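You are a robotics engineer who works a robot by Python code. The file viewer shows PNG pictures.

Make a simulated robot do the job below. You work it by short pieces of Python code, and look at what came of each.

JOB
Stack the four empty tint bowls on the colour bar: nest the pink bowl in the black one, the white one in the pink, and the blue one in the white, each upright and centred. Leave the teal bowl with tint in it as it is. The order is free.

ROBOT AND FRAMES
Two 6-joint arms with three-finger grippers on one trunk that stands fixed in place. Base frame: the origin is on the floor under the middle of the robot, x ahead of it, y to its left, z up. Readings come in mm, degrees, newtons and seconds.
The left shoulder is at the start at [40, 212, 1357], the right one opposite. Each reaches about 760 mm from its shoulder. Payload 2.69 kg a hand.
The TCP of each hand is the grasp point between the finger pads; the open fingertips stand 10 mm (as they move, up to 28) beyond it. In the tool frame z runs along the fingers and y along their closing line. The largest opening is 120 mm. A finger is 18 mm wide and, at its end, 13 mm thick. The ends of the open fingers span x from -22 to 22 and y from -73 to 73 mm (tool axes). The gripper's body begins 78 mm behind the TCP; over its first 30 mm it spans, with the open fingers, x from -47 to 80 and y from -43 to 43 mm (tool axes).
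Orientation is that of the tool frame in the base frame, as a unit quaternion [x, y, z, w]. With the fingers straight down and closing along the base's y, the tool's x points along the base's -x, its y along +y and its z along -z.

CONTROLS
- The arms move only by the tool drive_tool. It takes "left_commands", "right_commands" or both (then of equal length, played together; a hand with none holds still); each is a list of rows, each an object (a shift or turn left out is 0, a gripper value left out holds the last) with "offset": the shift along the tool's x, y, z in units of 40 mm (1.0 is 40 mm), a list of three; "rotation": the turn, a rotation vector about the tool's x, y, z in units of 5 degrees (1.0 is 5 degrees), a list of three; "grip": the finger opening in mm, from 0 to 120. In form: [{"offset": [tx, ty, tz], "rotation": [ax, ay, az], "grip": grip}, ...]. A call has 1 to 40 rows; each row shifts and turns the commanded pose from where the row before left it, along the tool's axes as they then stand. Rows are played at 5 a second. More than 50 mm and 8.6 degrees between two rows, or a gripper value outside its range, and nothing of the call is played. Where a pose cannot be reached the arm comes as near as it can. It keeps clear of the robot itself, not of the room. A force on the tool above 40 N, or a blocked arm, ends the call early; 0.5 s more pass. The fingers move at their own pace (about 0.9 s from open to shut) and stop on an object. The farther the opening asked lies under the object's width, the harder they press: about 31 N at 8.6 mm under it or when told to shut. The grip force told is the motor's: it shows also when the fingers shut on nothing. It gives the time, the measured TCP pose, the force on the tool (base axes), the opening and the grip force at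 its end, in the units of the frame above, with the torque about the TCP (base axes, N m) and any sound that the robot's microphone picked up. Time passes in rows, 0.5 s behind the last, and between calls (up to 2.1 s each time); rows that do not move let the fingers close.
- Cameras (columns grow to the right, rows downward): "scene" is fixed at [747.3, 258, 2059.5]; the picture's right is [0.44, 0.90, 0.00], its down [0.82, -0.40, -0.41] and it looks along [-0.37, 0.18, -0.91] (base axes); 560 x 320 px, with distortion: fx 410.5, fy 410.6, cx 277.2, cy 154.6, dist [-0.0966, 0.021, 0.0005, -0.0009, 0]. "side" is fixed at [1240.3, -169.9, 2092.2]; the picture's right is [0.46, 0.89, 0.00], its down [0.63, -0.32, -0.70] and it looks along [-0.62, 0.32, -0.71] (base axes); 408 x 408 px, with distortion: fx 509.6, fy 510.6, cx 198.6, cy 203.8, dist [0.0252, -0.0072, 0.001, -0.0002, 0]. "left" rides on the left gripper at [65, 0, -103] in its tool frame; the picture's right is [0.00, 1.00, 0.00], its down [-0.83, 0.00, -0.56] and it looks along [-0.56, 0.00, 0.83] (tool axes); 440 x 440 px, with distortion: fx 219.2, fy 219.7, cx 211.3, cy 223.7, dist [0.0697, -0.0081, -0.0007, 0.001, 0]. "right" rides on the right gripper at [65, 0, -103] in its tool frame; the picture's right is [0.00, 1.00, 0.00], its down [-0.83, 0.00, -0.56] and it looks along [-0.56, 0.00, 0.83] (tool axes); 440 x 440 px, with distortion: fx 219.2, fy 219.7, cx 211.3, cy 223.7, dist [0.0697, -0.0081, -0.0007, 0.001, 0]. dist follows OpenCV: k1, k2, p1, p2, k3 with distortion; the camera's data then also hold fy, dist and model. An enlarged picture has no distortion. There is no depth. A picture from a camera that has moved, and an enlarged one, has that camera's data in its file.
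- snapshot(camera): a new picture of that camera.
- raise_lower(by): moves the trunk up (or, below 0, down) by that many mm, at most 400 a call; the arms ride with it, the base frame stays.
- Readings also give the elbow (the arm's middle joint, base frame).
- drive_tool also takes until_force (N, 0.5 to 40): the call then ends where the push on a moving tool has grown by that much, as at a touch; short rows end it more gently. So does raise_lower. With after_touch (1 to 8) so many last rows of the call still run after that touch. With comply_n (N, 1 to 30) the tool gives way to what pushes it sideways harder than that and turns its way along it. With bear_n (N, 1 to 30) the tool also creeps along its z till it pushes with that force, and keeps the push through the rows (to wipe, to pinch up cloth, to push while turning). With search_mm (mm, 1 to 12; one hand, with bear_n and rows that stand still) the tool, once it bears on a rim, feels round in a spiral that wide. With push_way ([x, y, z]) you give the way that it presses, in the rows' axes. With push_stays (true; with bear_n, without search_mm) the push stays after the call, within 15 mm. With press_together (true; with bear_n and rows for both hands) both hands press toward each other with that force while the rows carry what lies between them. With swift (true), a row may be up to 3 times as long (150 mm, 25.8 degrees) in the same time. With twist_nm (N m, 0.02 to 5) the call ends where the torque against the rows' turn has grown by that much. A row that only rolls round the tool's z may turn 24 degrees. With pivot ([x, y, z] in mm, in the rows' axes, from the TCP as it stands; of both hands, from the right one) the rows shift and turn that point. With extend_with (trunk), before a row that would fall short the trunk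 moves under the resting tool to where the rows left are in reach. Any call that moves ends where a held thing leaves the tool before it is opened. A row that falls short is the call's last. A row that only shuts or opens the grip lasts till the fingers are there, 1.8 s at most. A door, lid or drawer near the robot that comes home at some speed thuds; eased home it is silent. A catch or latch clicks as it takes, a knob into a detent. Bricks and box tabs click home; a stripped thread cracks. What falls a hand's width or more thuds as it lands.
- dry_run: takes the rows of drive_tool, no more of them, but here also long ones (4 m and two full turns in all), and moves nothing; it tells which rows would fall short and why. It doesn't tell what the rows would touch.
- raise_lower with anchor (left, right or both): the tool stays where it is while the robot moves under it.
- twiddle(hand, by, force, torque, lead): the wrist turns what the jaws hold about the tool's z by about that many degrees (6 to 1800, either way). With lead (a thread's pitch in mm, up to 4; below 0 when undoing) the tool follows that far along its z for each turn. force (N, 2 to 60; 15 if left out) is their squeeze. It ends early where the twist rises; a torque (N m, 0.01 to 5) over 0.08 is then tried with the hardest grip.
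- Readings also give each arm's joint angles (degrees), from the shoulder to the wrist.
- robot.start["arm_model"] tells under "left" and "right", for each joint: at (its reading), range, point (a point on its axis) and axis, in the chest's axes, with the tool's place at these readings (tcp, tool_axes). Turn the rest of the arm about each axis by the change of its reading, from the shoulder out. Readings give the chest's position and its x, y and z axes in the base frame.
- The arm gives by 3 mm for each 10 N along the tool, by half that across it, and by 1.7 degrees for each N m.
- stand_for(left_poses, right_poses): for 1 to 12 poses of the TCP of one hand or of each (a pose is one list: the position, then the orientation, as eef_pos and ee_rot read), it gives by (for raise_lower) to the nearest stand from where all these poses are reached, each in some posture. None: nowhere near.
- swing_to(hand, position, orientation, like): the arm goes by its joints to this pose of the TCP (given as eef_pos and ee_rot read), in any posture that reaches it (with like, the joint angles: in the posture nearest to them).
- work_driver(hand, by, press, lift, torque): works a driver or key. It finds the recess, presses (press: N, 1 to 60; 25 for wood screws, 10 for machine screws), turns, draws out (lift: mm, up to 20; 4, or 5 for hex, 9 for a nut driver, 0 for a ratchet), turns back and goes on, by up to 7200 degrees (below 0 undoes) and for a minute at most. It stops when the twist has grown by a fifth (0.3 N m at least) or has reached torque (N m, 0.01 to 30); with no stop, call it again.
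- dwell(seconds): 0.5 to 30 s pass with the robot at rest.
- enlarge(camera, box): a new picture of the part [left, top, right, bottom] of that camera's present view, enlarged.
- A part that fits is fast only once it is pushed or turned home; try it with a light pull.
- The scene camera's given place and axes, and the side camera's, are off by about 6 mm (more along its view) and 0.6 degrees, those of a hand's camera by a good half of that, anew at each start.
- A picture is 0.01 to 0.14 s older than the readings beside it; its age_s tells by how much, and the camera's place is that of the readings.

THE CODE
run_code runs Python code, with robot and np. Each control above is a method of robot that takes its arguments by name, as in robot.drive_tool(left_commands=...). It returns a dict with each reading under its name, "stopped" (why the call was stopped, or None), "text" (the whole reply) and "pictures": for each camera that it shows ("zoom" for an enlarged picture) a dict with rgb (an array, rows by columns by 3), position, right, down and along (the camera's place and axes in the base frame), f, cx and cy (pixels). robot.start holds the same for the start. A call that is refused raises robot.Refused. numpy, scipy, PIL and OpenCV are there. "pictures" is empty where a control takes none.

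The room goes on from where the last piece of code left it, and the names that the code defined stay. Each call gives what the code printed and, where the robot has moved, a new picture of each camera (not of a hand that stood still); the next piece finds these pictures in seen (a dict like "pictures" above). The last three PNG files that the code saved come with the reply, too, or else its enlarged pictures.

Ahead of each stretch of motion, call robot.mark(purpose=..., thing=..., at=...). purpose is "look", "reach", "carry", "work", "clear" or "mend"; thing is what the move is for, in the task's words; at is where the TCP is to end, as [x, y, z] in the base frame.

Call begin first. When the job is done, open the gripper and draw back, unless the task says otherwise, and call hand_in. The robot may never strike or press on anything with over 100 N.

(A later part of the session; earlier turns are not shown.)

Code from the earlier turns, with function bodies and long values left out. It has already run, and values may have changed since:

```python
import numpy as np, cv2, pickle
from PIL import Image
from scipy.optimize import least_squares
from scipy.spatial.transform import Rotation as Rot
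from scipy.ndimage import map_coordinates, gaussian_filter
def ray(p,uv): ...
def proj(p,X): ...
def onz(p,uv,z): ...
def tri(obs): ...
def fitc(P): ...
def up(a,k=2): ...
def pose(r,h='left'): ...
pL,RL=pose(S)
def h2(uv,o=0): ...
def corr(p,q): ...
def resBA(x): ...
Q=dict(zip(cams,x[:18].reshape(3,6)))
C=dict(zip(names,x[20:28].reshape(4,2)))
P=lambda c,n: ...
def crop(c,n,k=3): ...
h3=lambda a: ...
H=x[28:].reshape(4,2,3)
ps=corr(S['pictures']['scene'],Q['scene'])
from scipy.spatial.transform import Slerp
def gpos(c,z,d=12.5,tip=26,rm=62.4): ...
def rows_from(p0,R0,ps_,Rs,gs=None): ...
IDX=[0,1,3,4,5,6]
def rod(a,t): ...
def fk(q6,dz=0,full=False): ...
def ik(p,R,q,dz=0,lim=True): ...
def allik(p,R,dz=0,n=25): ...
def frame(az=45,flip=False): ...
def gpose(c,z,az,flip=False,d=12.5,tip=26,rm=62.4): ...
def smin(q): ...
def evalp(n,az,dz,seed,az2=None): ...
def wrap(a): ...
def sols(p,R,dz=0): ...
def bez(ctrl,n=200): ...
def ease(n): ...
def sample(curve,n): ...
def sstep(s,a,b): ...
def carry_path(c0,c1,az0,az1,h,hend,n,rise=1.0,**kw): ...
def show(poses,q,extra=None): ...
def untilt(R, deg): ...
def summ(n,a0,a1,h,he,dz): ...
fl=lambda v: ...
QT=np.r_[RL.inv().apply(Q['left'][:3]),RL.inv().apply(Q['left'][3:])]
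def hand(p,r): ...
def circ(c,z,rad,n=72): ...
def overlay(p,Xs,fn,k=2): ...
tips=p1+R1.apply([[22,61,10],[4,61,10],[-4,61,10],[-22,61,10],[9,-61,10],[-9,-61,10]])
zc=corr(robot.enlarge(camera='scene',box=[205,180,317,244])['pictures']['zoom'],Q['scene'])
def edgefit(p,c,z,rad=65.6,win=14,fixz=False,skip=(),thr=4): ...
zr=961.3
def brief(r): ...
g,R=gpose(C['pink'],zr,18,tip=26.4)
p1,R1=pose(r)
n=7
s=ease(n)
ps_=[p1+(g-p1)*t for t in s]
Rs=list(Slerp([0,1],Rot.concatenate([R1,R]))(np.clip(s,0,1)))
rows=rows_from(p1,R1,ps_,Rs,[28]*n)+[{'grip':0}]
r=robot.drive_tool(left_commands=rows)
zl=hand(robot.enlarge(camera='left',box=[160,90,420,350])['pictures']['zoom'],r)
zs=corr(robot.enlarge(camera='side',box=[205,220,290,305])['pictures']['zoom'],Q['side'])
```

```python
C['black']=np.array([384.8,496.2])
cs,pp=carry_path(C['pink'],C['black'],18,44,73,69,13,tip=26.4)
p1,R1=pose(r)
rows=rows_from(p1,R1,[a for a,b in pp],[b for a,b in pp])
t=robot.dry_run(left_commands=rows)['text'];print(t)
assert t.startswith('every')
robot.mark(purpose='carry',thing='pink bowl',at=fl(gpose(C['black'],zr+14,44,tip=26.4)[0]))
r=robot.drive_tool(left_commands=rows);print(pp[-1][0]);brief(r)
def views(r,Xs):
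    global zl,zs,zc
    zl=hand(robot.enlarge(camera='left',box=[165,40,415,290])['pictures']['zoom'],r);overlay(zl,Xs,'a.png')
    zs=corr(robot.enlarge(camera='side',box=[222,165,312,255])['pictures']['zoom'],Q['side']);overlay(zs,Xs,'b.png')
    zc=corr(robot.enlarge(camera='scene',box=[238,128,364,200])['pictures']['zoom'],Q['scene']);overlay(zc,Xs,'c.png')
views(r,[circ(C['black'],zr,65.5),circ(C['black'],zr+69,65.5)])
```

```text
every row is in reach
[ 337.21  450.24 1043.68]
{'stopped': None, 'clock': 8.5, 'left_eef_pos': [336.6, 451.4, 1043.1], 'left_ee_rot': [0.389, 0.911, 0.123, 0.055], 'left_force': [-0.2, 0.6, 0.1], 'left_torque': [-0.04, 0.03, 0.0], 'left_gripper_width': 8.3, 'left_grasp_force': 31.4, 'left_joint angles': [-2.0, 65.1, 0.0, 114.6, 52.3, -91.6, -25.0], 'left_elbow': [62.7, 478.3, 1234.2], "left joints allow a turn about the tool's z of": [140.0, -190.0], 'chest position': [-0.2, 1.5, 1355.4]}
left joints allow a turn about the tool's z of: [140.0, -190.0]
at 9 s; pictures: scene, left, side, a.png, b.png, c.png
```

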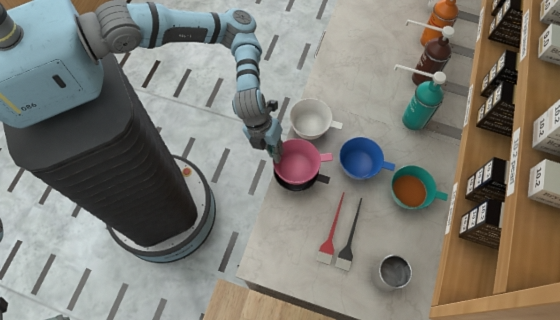

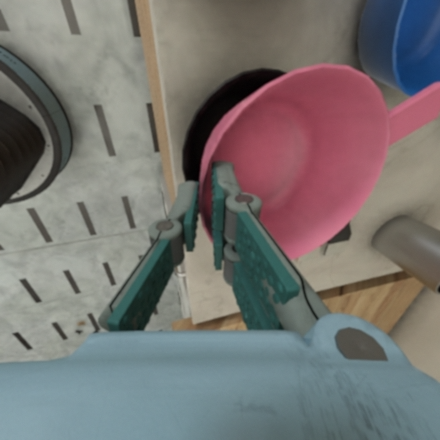

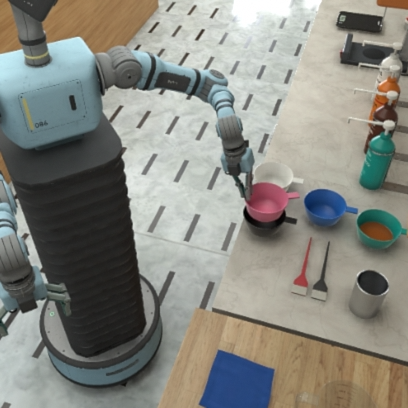

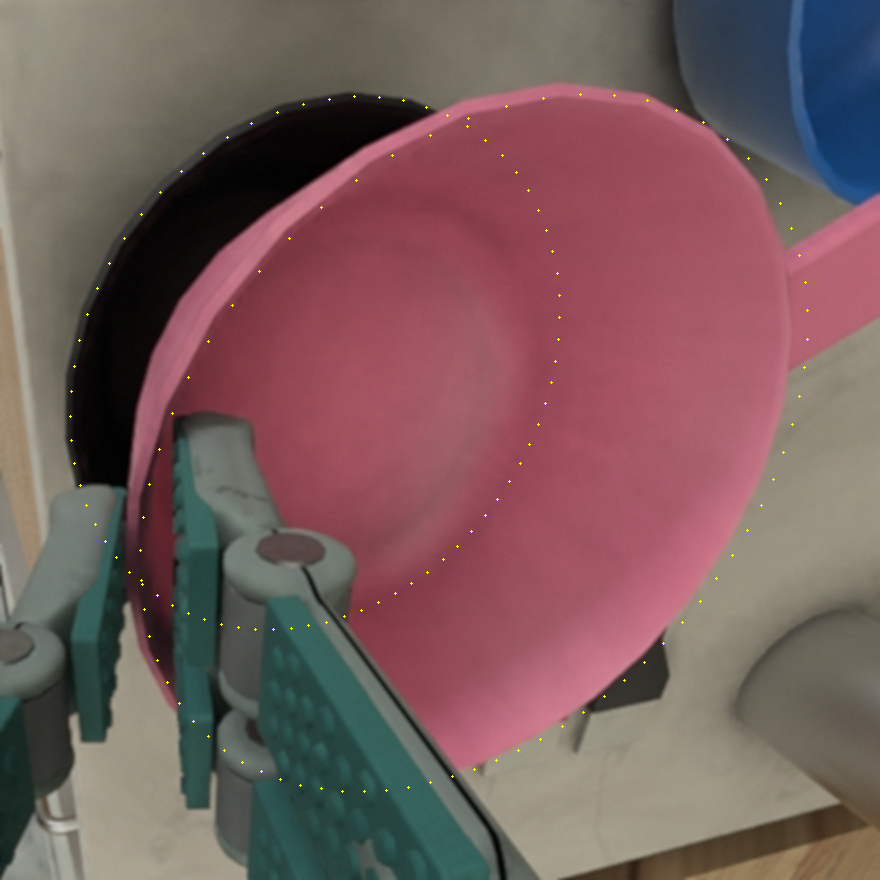

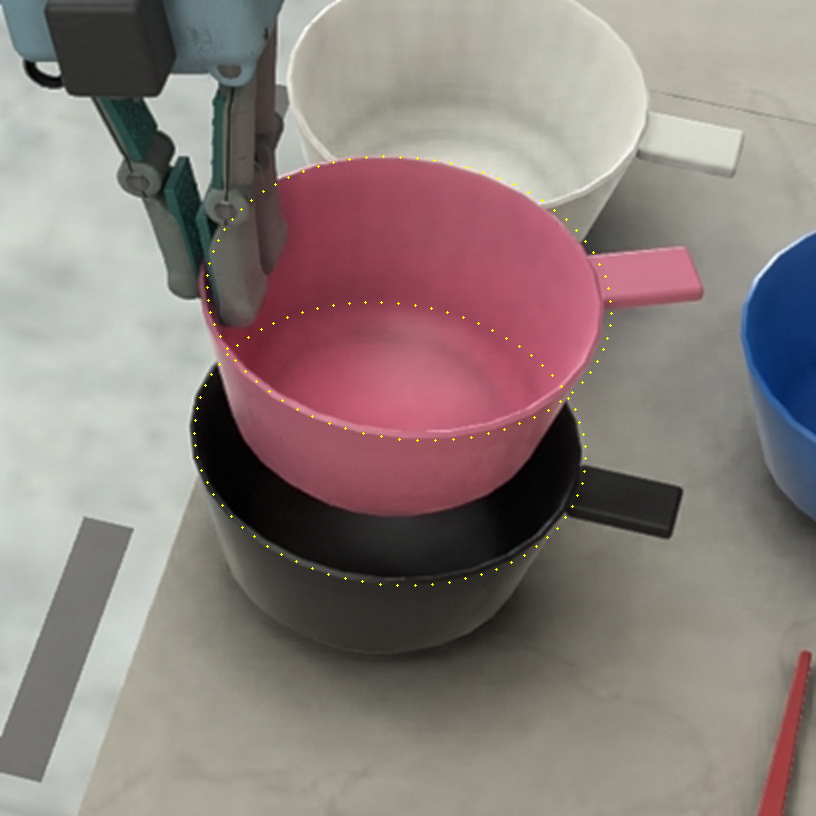

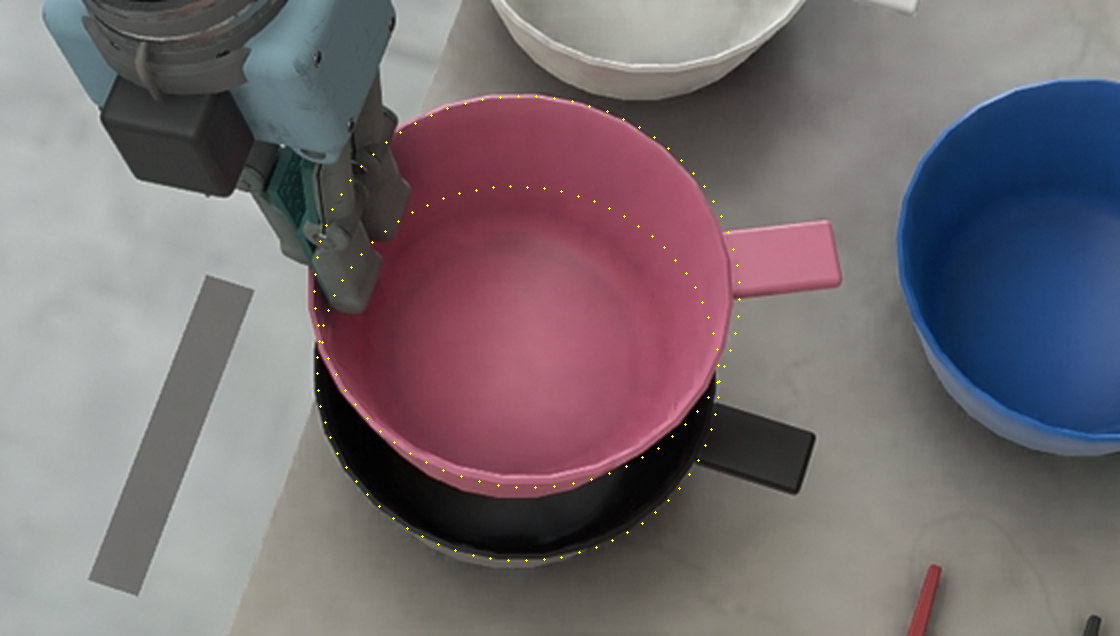

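```python
def edgepts(p,c,z,rad=65.5,win=10,skip=(),thr=4,X=None):
    lab=cv2.cvtColor(p['rgb'],cv2.COLOR_RGB2LAB).astype(float);lab=gaussian_filter(lab,(0.8,0.8,0))
    A=proj(p,circ(c,z,rad,120) if X is None else X);T=np.roll(A,-1,0)-np.roll(A,1,0);N=np.c_[T[:,1],-T[:,0]];N/=np.linalg.norm(N,axis=1,keepdims=True)
    s=np.arange(-win,win,.25);pts=[]
    for i,(a,nn) in enumerate(zip(A,N)):
        if any(abs(wrap(i*3-m))<w for m,w in skip):continue
        q=a+s[:,None]*nn
        if q.min()<1 or q[:,0].max()>lab.shape[1]-2 or q[:,1].max()>lab.shape[0]-2:continue
        v=np.stack([map_coordinates(lab[...,k],[q[:,1],q[:,0]],order=1) for k in range(3)],1)
        gr=np.linalg.norm(np.gradient(v,axis=0),axis=1)*4
        if gr.max()>thr:pts.append(q[gr.argmax()])
    return np.array(pts)
def fit5(obs,c0,rad=65.45):
    def f(q):
        nrm=np.r_[np.tan(np.radians(q[3:5])),1];o=[]
        for p,pts in obs:
            d=ray(p,pts);X=p['position']+d*(((q[:3]-p['position'])@nrm)/(d@nrm))[:,None];o+=list(np.linalg.norm(X-q[:3],axis=1)-rad)
        return np.array(o)
    o=least_squares(f,np.r_[c0,0,0],loss='cauchy',f_scale=.4);return o.x,np.median(np.abs(o.fun))
c=C['black']+[-1.8,-1.5];z=zr+69
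ob=[(zl,edgepts(zl,c,z,skip=[(71,14),(215,75)])),(zs,edgepts(zs,c,z,win=6,skip=[(71,14),(215,35),(325,70)])),(zc,edgepts(zc,c,z,win=6,skip=[(71,14),(220,35),(330,50)]))]
print('pink',fit5(ob,np.r_[c,z]),fit5(ob[:1],np.r_[c,z]))
c=C['black'];z=zr
ob=[(zl,edgepts(zl,c,z,win=6,skip=[(350,125)])),(P('left','black'),edgepts(P('left','black'),c,z,skip=[(45,14)])),(P('scene','black'),edgepts(P('scene','black'),c,z,win=6,skip=[(45,14),(330,45)])),(P('side','black'),edgepts(P('side','black'),c,z,win=6,skip=[(45,14),(325,75)]))]
print('black',fit5(ob,np.r_[c,z]))
```

```text
pink (array([ 381.54,  494.76, 1029.22,   -1.3 ,    0.21]), np.float64(0.28204324824032767)) (array([ 385.89,  498.88, 1026.88,   -0.88,    2.69]), np.float64(0.15121944044327762))
black (array([383.93, 495.53, 961.11,  -0.22,   0.12]), np.float64(0.19465661734320605))
at 9 s; pictures: none, as the robot has not moved
```

```python
def lower(r,cnow,cgoal,tilt=(0,0),steps=None,force=3):
    p1,R1=pose(r);cnow=np.array(cnow,float);cgoal=np.array(cgoal,float)
    D=cnow[2]-cgoal[2];tail=[3.5,2.5,1.5,1.0];n=int(np.ceil((D-sum(tail))/5));dz=np.cumsum([(D-sum(tail))/n]*n+tail)
    rv=np.cross(np.r_[np.radians(tilt),1],[0,0,1]);ps_=[];Rs=[]
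    for d in dz:
        w=sstep(d/D,0,.55);Rr=Rot.from_rotvec(rv*w);c=np.r_[cnow[:2]+(cgoal-cnow)[:2]*w,cnow[2]-d]
        ps_.append(c+Rr.apply(p1-cnow));Rs.append(Rr*R1)
    return rows_from(p1,R1,ps_,Rs),ps_[-1]
rows,e=lower(r,[381.6,494.7,1029.3],[383.8,495.6,975.3],tilt=(-0.7,0))
robot.mark(purpose='carry',thing='pink bowl',at=fl(e))
r=robot.drive_tool(left_commands=rows,until_force=3);print(e);brief(r)
views(r,[circ([383.9,495.6],zr,65.5),circ([383.9,495.6],zr+14,65.5)])
```

```text
[338.97 452.3  989.65]
{'stopped': "stopped in row 14 (left hand): the force on the tool changed by as much as was asked; the commanded pose now lies on the row's line, as far along as the tool got", 'clock': 12.2, 'left_eef_pos': [338.5, 452.5, 990.0], 'left_ee_rot': [0.39, 0.911, 0.122, 0.051], 'left_force': [-0.2, 0.6, 0.1], 'left_torque': [-0.03, 0.02, 0.01], 'left_gripper_width': 8.3, 'left_grasp_force': 31.3, 'left_joint angles': [-2.3, 54.4, 0.0, 107.9, 42.1, -90.1, -32.6], 'left_elbow': [62.5, 451.7, 1186.4], "left joints allow a turn about the tool's z of": [140.0, -200.0], 'chest position': [0.0, 1.3, 1355.4]}
left joints allow a turn about the tool's z of: [140.0, -200.0]
stopped in row 14 (left hand): the force on the tool changed by as much as was asked; the commanded pose now lies on the row's line, as far along as the tool got
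at 12 s; pictures: scene, left, side, a.png, b.png, c.png
```

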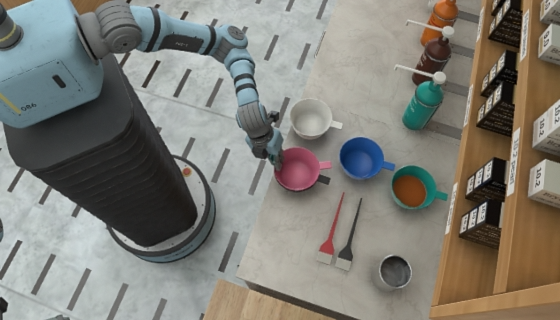

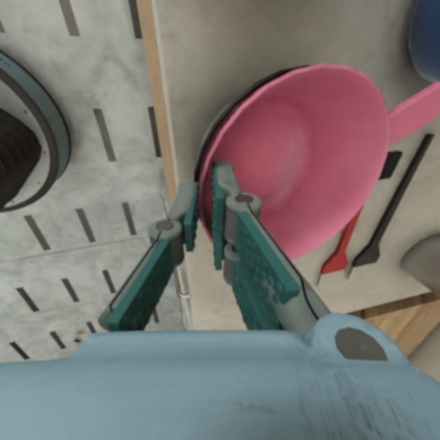

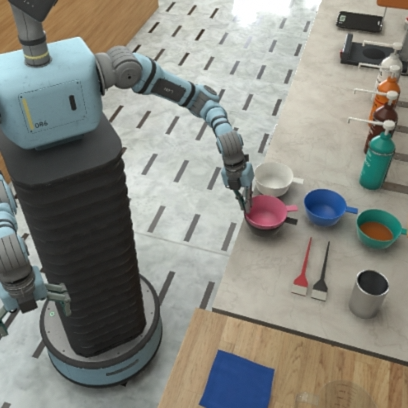

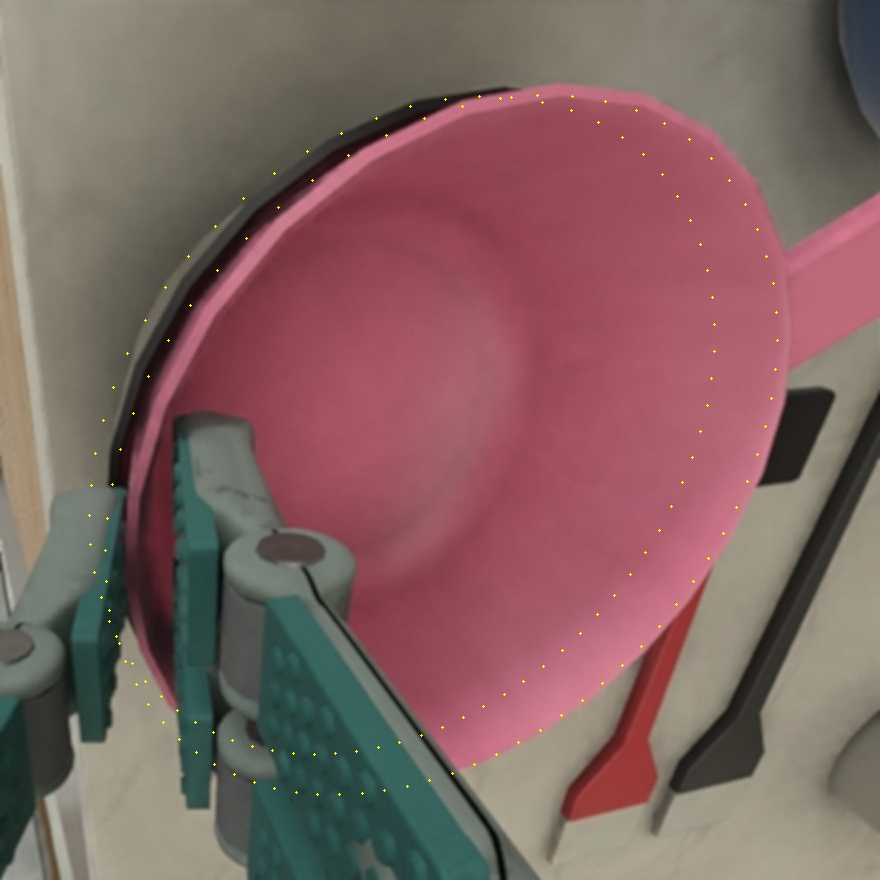

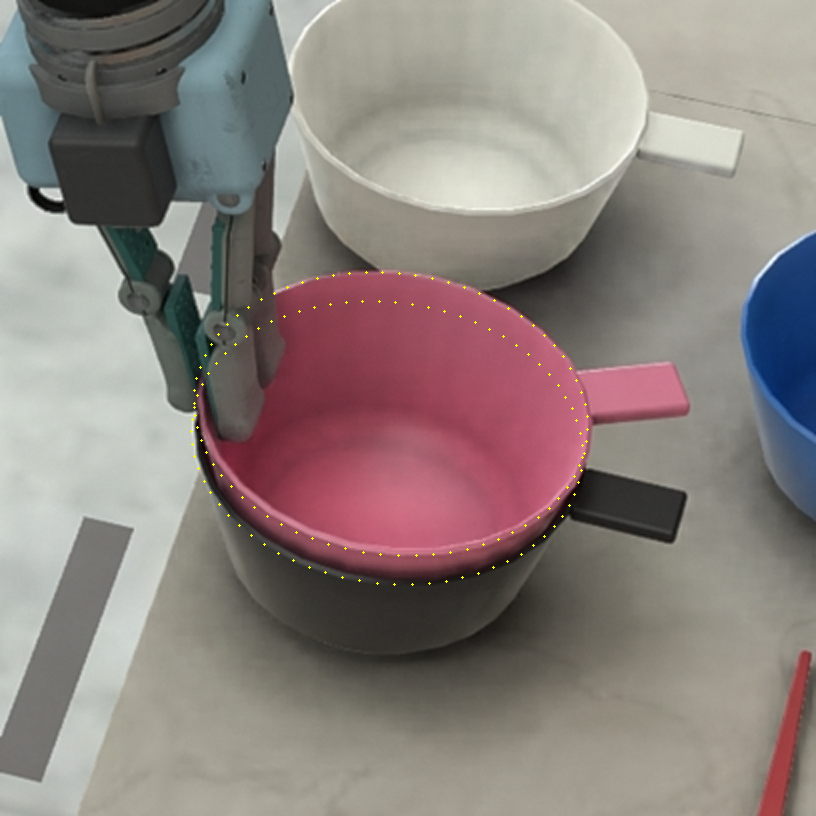

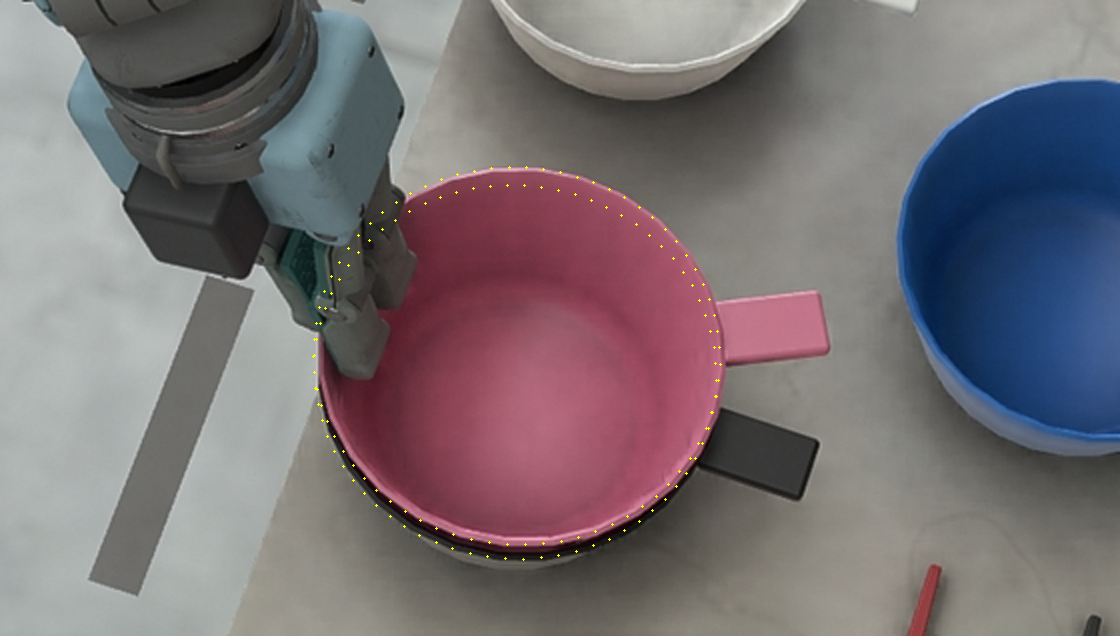

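```python
def release(r,thing,upv,n=4,w=28):
    p1,R1=pose(r);upv=np.array(upv,float)
    ps_=[p1+[0,0,0.4],p1+[0,0,1.5]]+[p1+[0,0,1.5]+upv*t for t in ease(n)]
    rows=rows_from(p1,R1,ps_,[R1]*len(ps_),[w]*len(ps_))
    t=robot.dry_run(left_commands=rows)['text'];print(t);assert t.startswith('every')
    robot.mark(purpose='clear',thing=thing,at=fl(ps_[-1]))
    return robot.drive_tool(left_commands=rows)
r=release(r,'pink bowl',[-1,2,34]);brief(r)
views(r,[circ([383.9,495.6],zr,65.5),circ([383.9,495.6],zr+10,65.5)])
```

```text
every row is in reach
{'stopped': None, 'clock': 14.0, 'left_eef_pos': [337.8, 453.5, 1026.0], 'left_ee_rot': [0.389, 0.912, 0.123, 0.05], 'left_force': [-0.4, 0.3, 0.0], 'left_torque': [0.04, 0.01, 0.01], 'left_gripper_width': 27.8, 'left_grasp_force': 0.1, 'left_joint angles': [-1.7, 61.1, 0.0, 111.9, 48.6, -91.9, -28.3], 'left_elbow': [65.4, 467.7, 1211.8], "left joints allow a turn about the tool's z of": [140.0, -200.0], 'chest position': [0.0, 1.2, 1355.4]}
left joints allow a turn about the tool's z of: [140.0, -200.0]
at 14 s; pictures: scene, left, side, a.png, b.png, c.png
```

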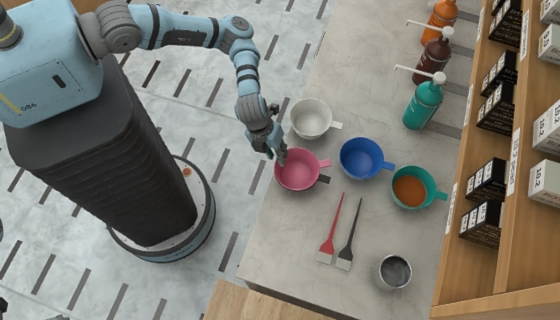

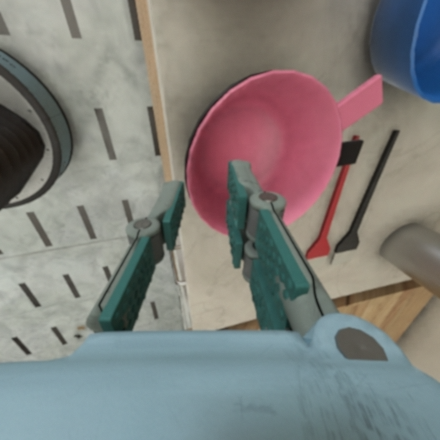

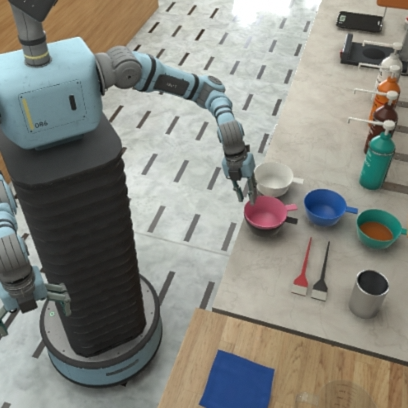

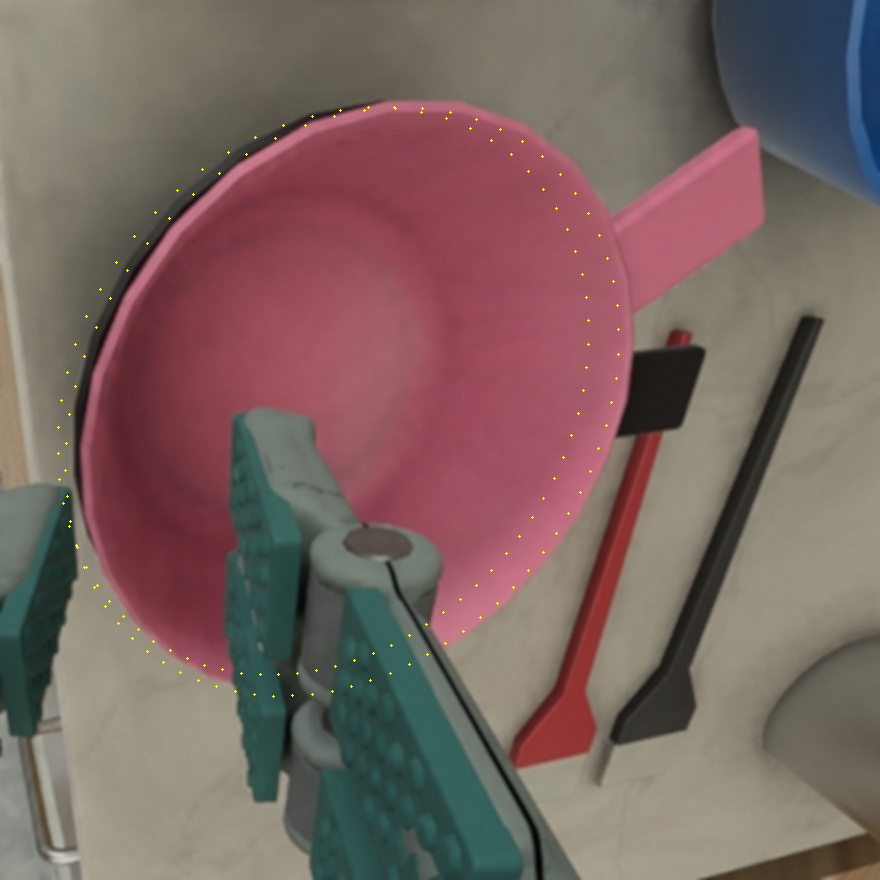

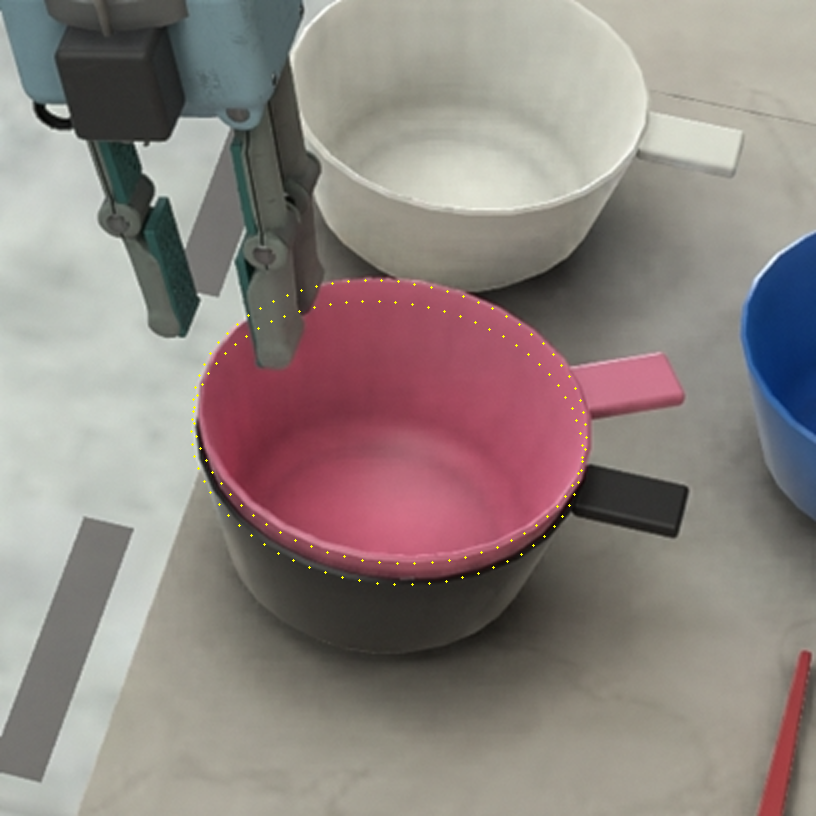

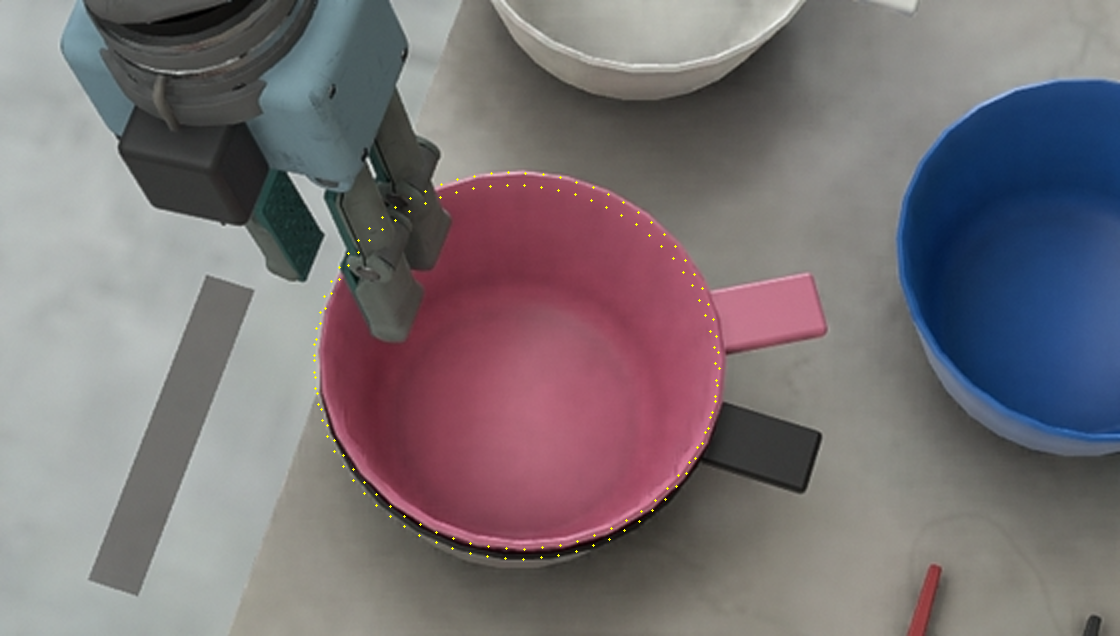

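```python
c=np.array([384.6,497.3]);z=zr+10
ob=[(zl,edgepts(zl,c,z,skip=[(75,14),(205,95)])),(zs,edgepts(zs,c,z,win=4,skip=[(75,14),(195,35),(325,80)])),(zc,edgepts(zc,c,z,win=4,skip=[(75,14),(205,35),(330,60)]))]
st1=fit5(ob,np.r_[c,z]);print('pink',st1)
KW=dict(tip=26.4,rm=60.8,d=12.0)
def reach_rows(r,g,R,n,hup,hend):
    p1,R1=pose(r)
    cv=bez([p1,p1*.7+g*.3+[0,0,hup+.3*(p1[2]-g[2])],g+[0,0,hend+20],g+[0,0,hend],g])
    ps_,s=sample(cv,n);w=ease(n-2);w=np.r_[w,1,1]
    Rs=list(Slerp([0,1],Rot.concatenate([R1,R]))(np.clip(w,0,1)))
    return rows_from(p1,R1,ps_,Rs),list(zip(ps_,Rs))
g,R=gpose(C['white'],zr,113,**KW)
rows,pp=reach_rows(r,g,R,14,4,50)
qn=lambda r:np.array(r['left_joint angles'])[IDX]
np.set_printoptions(precision=1,suppress=True,linewidth=200)
show(pp,qn(r),[round(5*np.linalg.norm(a['rotation']),1) for a in rows])
t=robot.dry_run(left_commands=rows)['text'];print(t);assert t.startswith('every')
robot.mark(purpose='reach',thing='white bowl',at=fl(g))
r=robot.drive_tool(left_commands=rows+[{'grip':0}]);print(g);brief(r)
zl=hand(robot.enlarge(camera='left',box=[165,40,415,290])['pictures']['zoom'],r);_=overlay(zl,[circ(C['white'],zr,65.5)],'a.png')
```

```text
pink (array([385.31, 496.75, 972.17,   0.17,  -1.37]), np.float64(0.3516890565028916))
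[ 335.4  457.5 1026.5] [ -2.   61.9 111.9  49.  -92.  -25.6] True 0.17 2.5
[ 331.3  464.1 1027.5] [ -2.7  63.2 111.5  49.5 -91.8 -21.3] True 0.16 4.3
[ 325.9  473.  1028.9] [ -3.5  65.  110.9  50.4 -91.5 -15.7] True 0.15 5.7
[ 319.4  483.7 1030.4] [ -4.6  67.  109.9  51.6 -91.1  -9.3] True 0.14 6.8
[ 312.   495.8 1031.7] [ -5.8  69.3 108.5  53.1 -90.5  -2.4] True 0.13 7.5
[ 304.   508.8 1032.6] [ -7.1  71.6 106.5  55.  -89.7   4.3] True 0.12 7.9
[ 295.8  522.3 1032.3] [ -8.4  73.7 104.1  56.9 -88.7  10.6] True 0.11 7.9
[ 287.7  535.6 1029.6] [ -9.5  75.  101.2  58.4 -87.8  15.8] True 0.1 7.5
[ 280.8  547.  1022.5] [ -9.3  74.   97.9  58.1 -88.2  19.4] True 0.11 6.8
[ 276.9  553.3 1010.5] [ -7.   70.3  94.6  55.2 -90.2  21.3] True 0.14 5.7
[275.6 555.4 998.2] [ -4.6  66.5  91.8  51.9 -92.1  22.4] True 0.16 4.3
[275.3 555.9 987.7] [ -3.1  63.8  89.7  49.3 -92.9  22.8] True 0.18 2.5
[275.2 556.  979.8] [ -2.7  62.3  88.6  47.8 -92.6  21.9] True 0.19 0.0
[275.2 556.  975.2] [ -2.5  61.4  88.   46.9 -92.3  21.4] True 0.19 0.0
every row is in reach
[275.2 556.  975.2]
{'stopped': None, 'clock': 17.7, 'left_eef_pos': [274.7, 556.5, 973.7], 'left_ee_rot': [-0.194, 0.972, 0.133, -0.028], 'left_force': [0.1, 0.2, -0.1], 'left_torque': [0.01, 0.0, 0.01], 'left_gripper_width': 7.9, 'left_grasp_force': 31.0, 'left_joint angles': [-2.6, 61.4, 0.0, 87.6, 47.0, -91.9, 20.8], 'left_elbow': [59.2, 466.3, 1215.2], "left joints allow a turn about the tool's z of": [190.0, -150.0], 'chest position': [0.1, 1.4, 1355.4]}
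left joints allow a turn about the tool's z of: [190.0, -150.0]
at 18 s; pictures: scene, left, side, a.png
```

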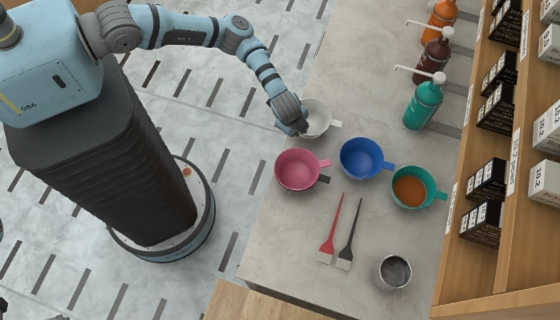

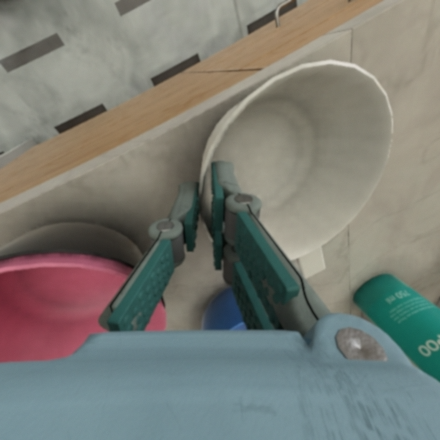

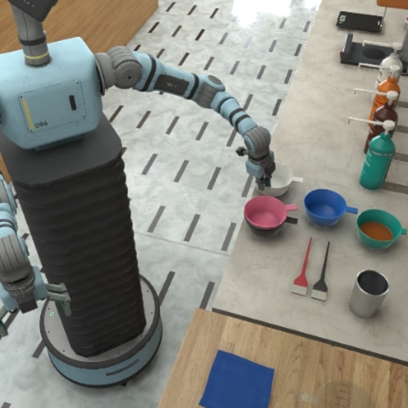

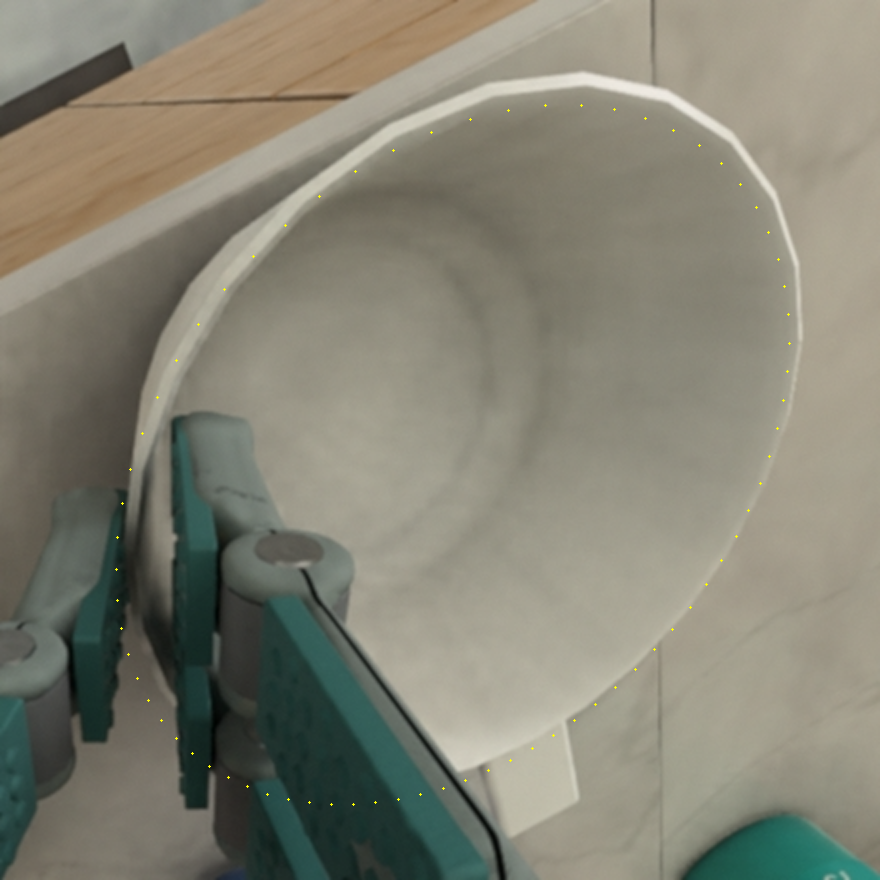

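```python
ST=np.array([385.0,497.0])
KW2=dict(tip=26.4,rm=61.0,d=13.0)
cs,pp=carry_path(C['white'],ST,113,59,84,79,13,**KW2)
p1,R1=pose(r)
rows=rows_from(p1,R1,[a for a,b in pp],[b for a,b in pp])
show(pp,qn(r),[(round(5*np.linalg.norm(a['rotation']),1),round(np.linalg.norm(c[:2]-ST)),round(c[2]-zr)) for a,c in zip(rows,cs)])
if max(5*np.linalg.norm(a['rotation']) for a in rows)>8.4:
    az=113+(59-113)*np.r_[0,ease(12)];pp=[gpose(c[:2],c[2],a,**KW2) for c,a in zip(cs,az)]
    rows=rows_from(p1,R1,[a for a,b in pp],[b for a,b in pp]);print();show(pp,qn(r))
t=robot.dry_run(left_commands=rows)['text'];print(t)
assert t.startswith('every')
robot.mark(purpose='carry',thing='white bowl',at=fl(gpose(ST,zr+26,59,**KW2)[0]))
r=robot.drive_tool(left_commands=rows);print(pp[-1][0]);brief(r)
views(r,[circ(ST,zr+10.8,65.5),circ(ST,zr+79,65.5)])
```

```text
[275.4 555.9 981.5] [ -2.7  62.6  88.9  48.1 -92.7  22.1] True 0.19 (np.float64(0.4), 179, 7)
[276.5 554.9 993.8] [ -2.8  64.5  90.4  50.1 -93.6  23.3] True 0.17 (np.float64(0.0), 178, 20)
[ 280.   551.9 1009.8] [ -1.9  66.3  92.3  52.  -95.6  24.5] True 0.16 (np.float64(0.0), 173, 36)
[ 285.7  544.3 1026.8] [ -0.5  67.5  95.1  53.3 -98.1  24.6] True 0.15 (np.float64(1.9), 163, 53)
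[ 292.7  531.4 1041.3] [   0.5   68.1   99.2   54.  -100.2   22.6] True 0.14 (np.float64(5.2), 146, 67)
[ 299.9  515.4 1051.2] [   1.    68.3  103.8   54.1 -101.3   18.4] True 0.14 (np.float64(8.1), 125, 77)
[ 306.6  499.4 1057. ] [   0.8   68.3  108.1   54.1 -101.1   12.6] True 0.13 (np.float64(9.7), 101, 83)
[ 313.4  485.1 1059.6] [   0.6   67.9  111.4   53.7 -100.4    5.7] True 0.13 (np.float64(9.8), 78, 85)
[ 321.   473.  1060.1] [   1.5   66.1  113.3   52.4 -100.7   -1.4] True 0.14 (np.float64(8.4), 56, 86)
[ 329.7  462.6 1059.2] [   3.7   62.6  113.9   50.1 -102.5   -8. ] True 0.15 (np.float64(6.0), 36, 85)
[ 338.8  453.4 1057.3] [   6.6   58.3  113.7   46.8 -105.4  -13.1] True 0.18 (np.float64(3.4), 19, 83)
[ 346.7  446.1 1055.1] [   9.1   54.3  113.    43.4 -108.1  -16.4] True 0.19 (np.float64(1.3), 7, 81)
[ 351.7  441.6 1053.2] [  10.7   51.6  112.4   41.  -109.8  -18. ] True 0.2 (np.float64(0.2), 0, 79)

[275.4 555.9 981.5] [ -2.7  62.6  88.9  48.1 -92.7  22.1] True 0.19 
[274.5 554.1 993.8] [ -4.7  65.8  91.6  51.2 -92.1  22.8] True 0.17 
[ 274.4  549.8 1009.8] [ -7.7  70.5  95.5  55.5 -90.4  23.6] True 0.13 
[ 277.3  541.7 1026.8] [-10.3  75.5  99.6  59.5 -88.5  23.9] True 0.1 
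[ 284.   529.5 1041.3] [-10.2  77.7 103.5  61.1 -88.7  22.3] True 0.08 
[ 293.6  514.8 1051.2] [ -6.5  75.4 106.6  59.3 -92.8  18.1] True 0.09 
[ 304.2  499.5 1057. ] [ -1.8  70.9 109.1  55.9 -98.1  12.4] True 0.12 
[ 315.   484.8 1059.6] [   2.3   66.1  110.8   52.4 -102.5    6. ] True 0.14 
[ 325.3  471.6 1060.1] [   5.4   61.7  111.9   49.  -105.7   -0.5] True 0.16 
[ 334.6  460.4 1059.2] [   7.7   58.   112.5   46.1 -107.9   -6.5] True 0.18 
[ 342.5  451.5 1057.3] [   9.3   55.   112.6   43.8 -109.1  -11.7] True 0.19 
[ 348.3  445.2 1055.1] [  10.2   52.9  112.5   42.1 -109.6  -15.7] True 0.2 
[ 351.7  441.6 1053.2] [  10.7   51.6  112.4   41.  -109.8  -18. ] True 0.2 
every row is in reach
[ 351.7  441.6 1053.2]
{'stopped': 'stopped in row 8 (left hand): the held thing left the tool; the commanded pose is now the measured one', 'clock': 19.6, 'left_eef_pos': [310.2, 493.3, 1061.0], 'left_ee_rot': [0.058, 0.989, 0.138, 0.01], 'left_force': [0.7, 0.6, -0.1], 'left_torque': [0.0, 0.04, -0.02], 'left_gripper_width': 0.1, 'left_grasp_force': 24.7, 'left_joint angles': [0.9, 68.4, 0.0, 109.9, 54.1, -100.9, 9.3], 'left_elbow': [68.3, 483.7, 1252.2], "left joints allow a turn about the tool's z of": [180.0, -160.0], 'chest position': [0.5, 1.0, 1355.4]}
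left joints allow a turn about the tool's z of: [180.0, -160.0]
stopped in row 8 (left hand): the held thing left the tool; the commanded pose is now the measured one
at 20 s; pictures: scene, left, side, a.png, b.png, c.png
```

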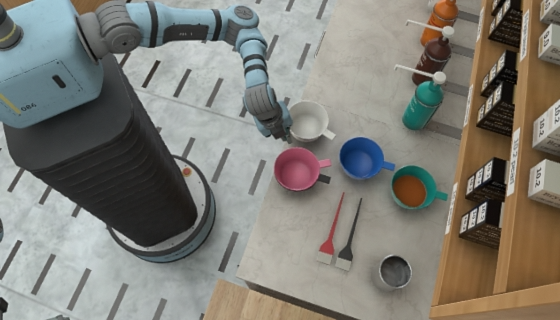

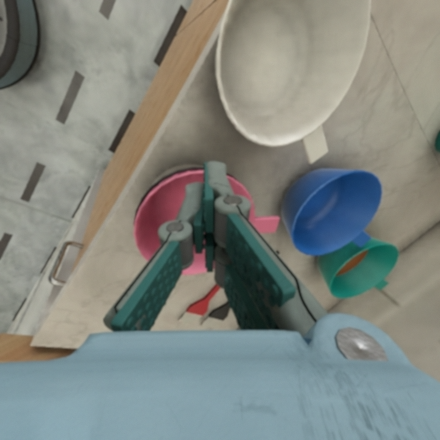

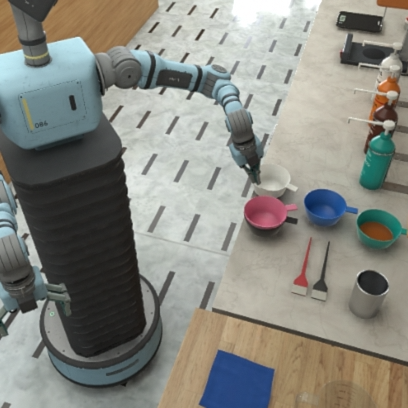

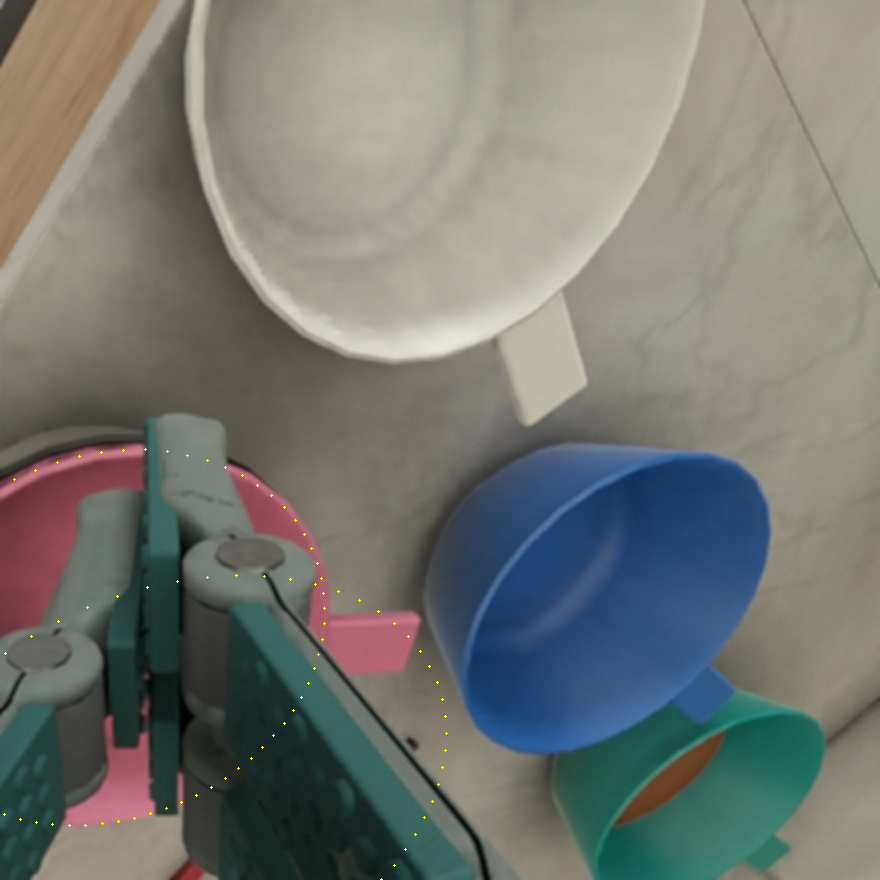

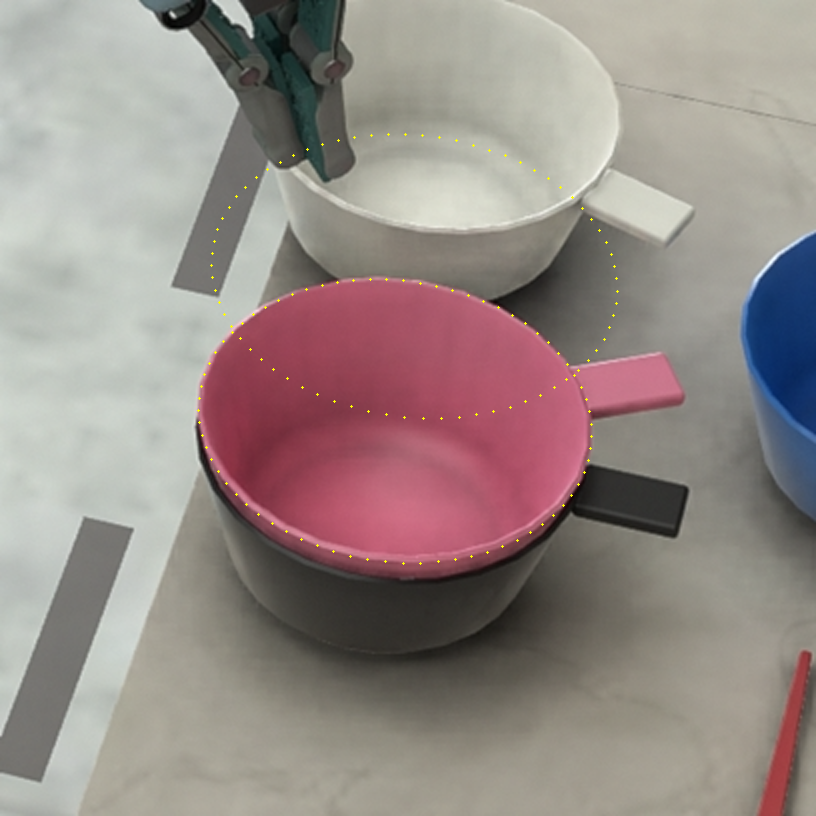

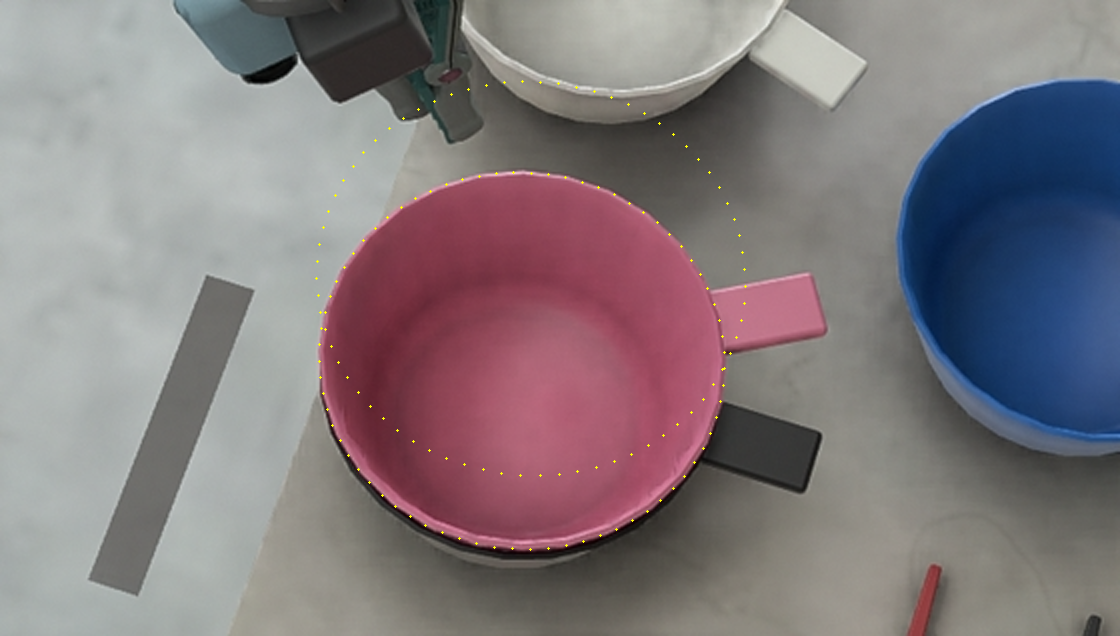

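```python
np.set_printoptions(precision=2,suppress=True,linewidth=200)
wl=hand(robot.enlarge(camera='left',box=[205,0,380,175])['pictures']['zoom'],r)
ws=corr(robot.enlarge(camera='side',box=[232,140,308,216])['pictures']['zoom'],Q['side'])
wc=corr(robot.enlarge(camera='scene',box=[255,88,367,152])['pictures']['zoom'],Q['scene'])
c0=fitc(onz(zl,h2([(185,80),(205,195),(265,305),(395,362),(500,335),(610,240),(680,105)]),zr));print(c0)
c=np.array(c0[:2])
print(edgefit(wl,c,zr,fixz=True,win=6,skip=[(25,14)]),edgefit(wc,c,zr,fixz=True,win=5,skip=[(25,14),(240,60)]))
print('handle',onz(zl,h2([(528,425),(587,383)]),958.5).mean(0)[:2]-c)
E=onz(ps,[(237,277),(330,0)],900)[:,:2];en=np.array([E[1,1]-E[0,1],E[0,0]-E[1,0]]);en/=np.linalg.norm(en);print(en,(c-E[0])@en,(ST-E[0])@en)
print('edge by hand cam',(c-onz(zl,h2([(0,310),(187,5)]),900)[:,:2])@np.array([.7071,.7071]))
overlay(wl,[circ(c,zr,65.5)],'a.png');overlay(ws,[circ(c,zr,65.5)],'b.png');_=overlay(wc,[circ(c,zr,65.5)],'c.png')
# facets of the rim
def facets(p,c,skip):
    X=onz(p,edgepts(p,c,zr,win=5,skip=skip),zr)[:,:2];f=fitc(X);d=X-f[:2];a=np.arctan2(d[:,1],d[:,0]);e=np.clip(np.linalg.norm(d,axis=1)-f[2],-.6,.6)
    return [(k,round(abs((e*np.exp(1j*k*a)).mean()),3),round(np.degrees(np.angle((e*np.exp(1j*k*a)).mean()))/k,1)) for k in (16,18,20,22,24,28,32)]
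print(facets(P('left','black'),[383.9,495.6],[(45,14)]));print(facets(wl,c,[(25,14)]))
```

```text
(np.float64(252.69854075732587), np.float64(603.0290356063531), np.float64(66.44315437293783), np.float64(0.31660066147196203))
(array([252.87, 602.71,  65.8 ]), 72, 0.2) (array([252.97, 602.44,  63.93]), 72, 0.48)
handle [89.9  44.21]
[0.69 0.73] 58.86131996236845 72.65306684931583
edge by hand cam [48.21 47.4 ]
[(16, np.float64(0.004), np.float64(-7.6)), (18, np.float64(0.013), np.float64(4.2)), (20, np.float64(0.02), np.float64(1.9)), (22, np.float64(0.016), np.float64(1.0)), (24, np.float64(0.01), np.float64(-0.4)), (28, np.float64(0.079), np.float64(-6.2)), (32, np.float64(0.005), np.float64(-2.5))]
[(16, np.float64(0.014), np.float64(-8.1)), (18, np.float64(0.04), np.float64(3.5)), (20, np.float64(0.02), np.float64(-6.2)), (22, np.float64(0.037), np.float64(1.4)), (24, np.float64(0.027), np.float64(2.2)), (28, np.float64(0.096), np.float64(0.4)), (32, np.float64(0.017), np.float64(-4.6))]
at 20 s; pictures: a.png, b.png, c.png
```

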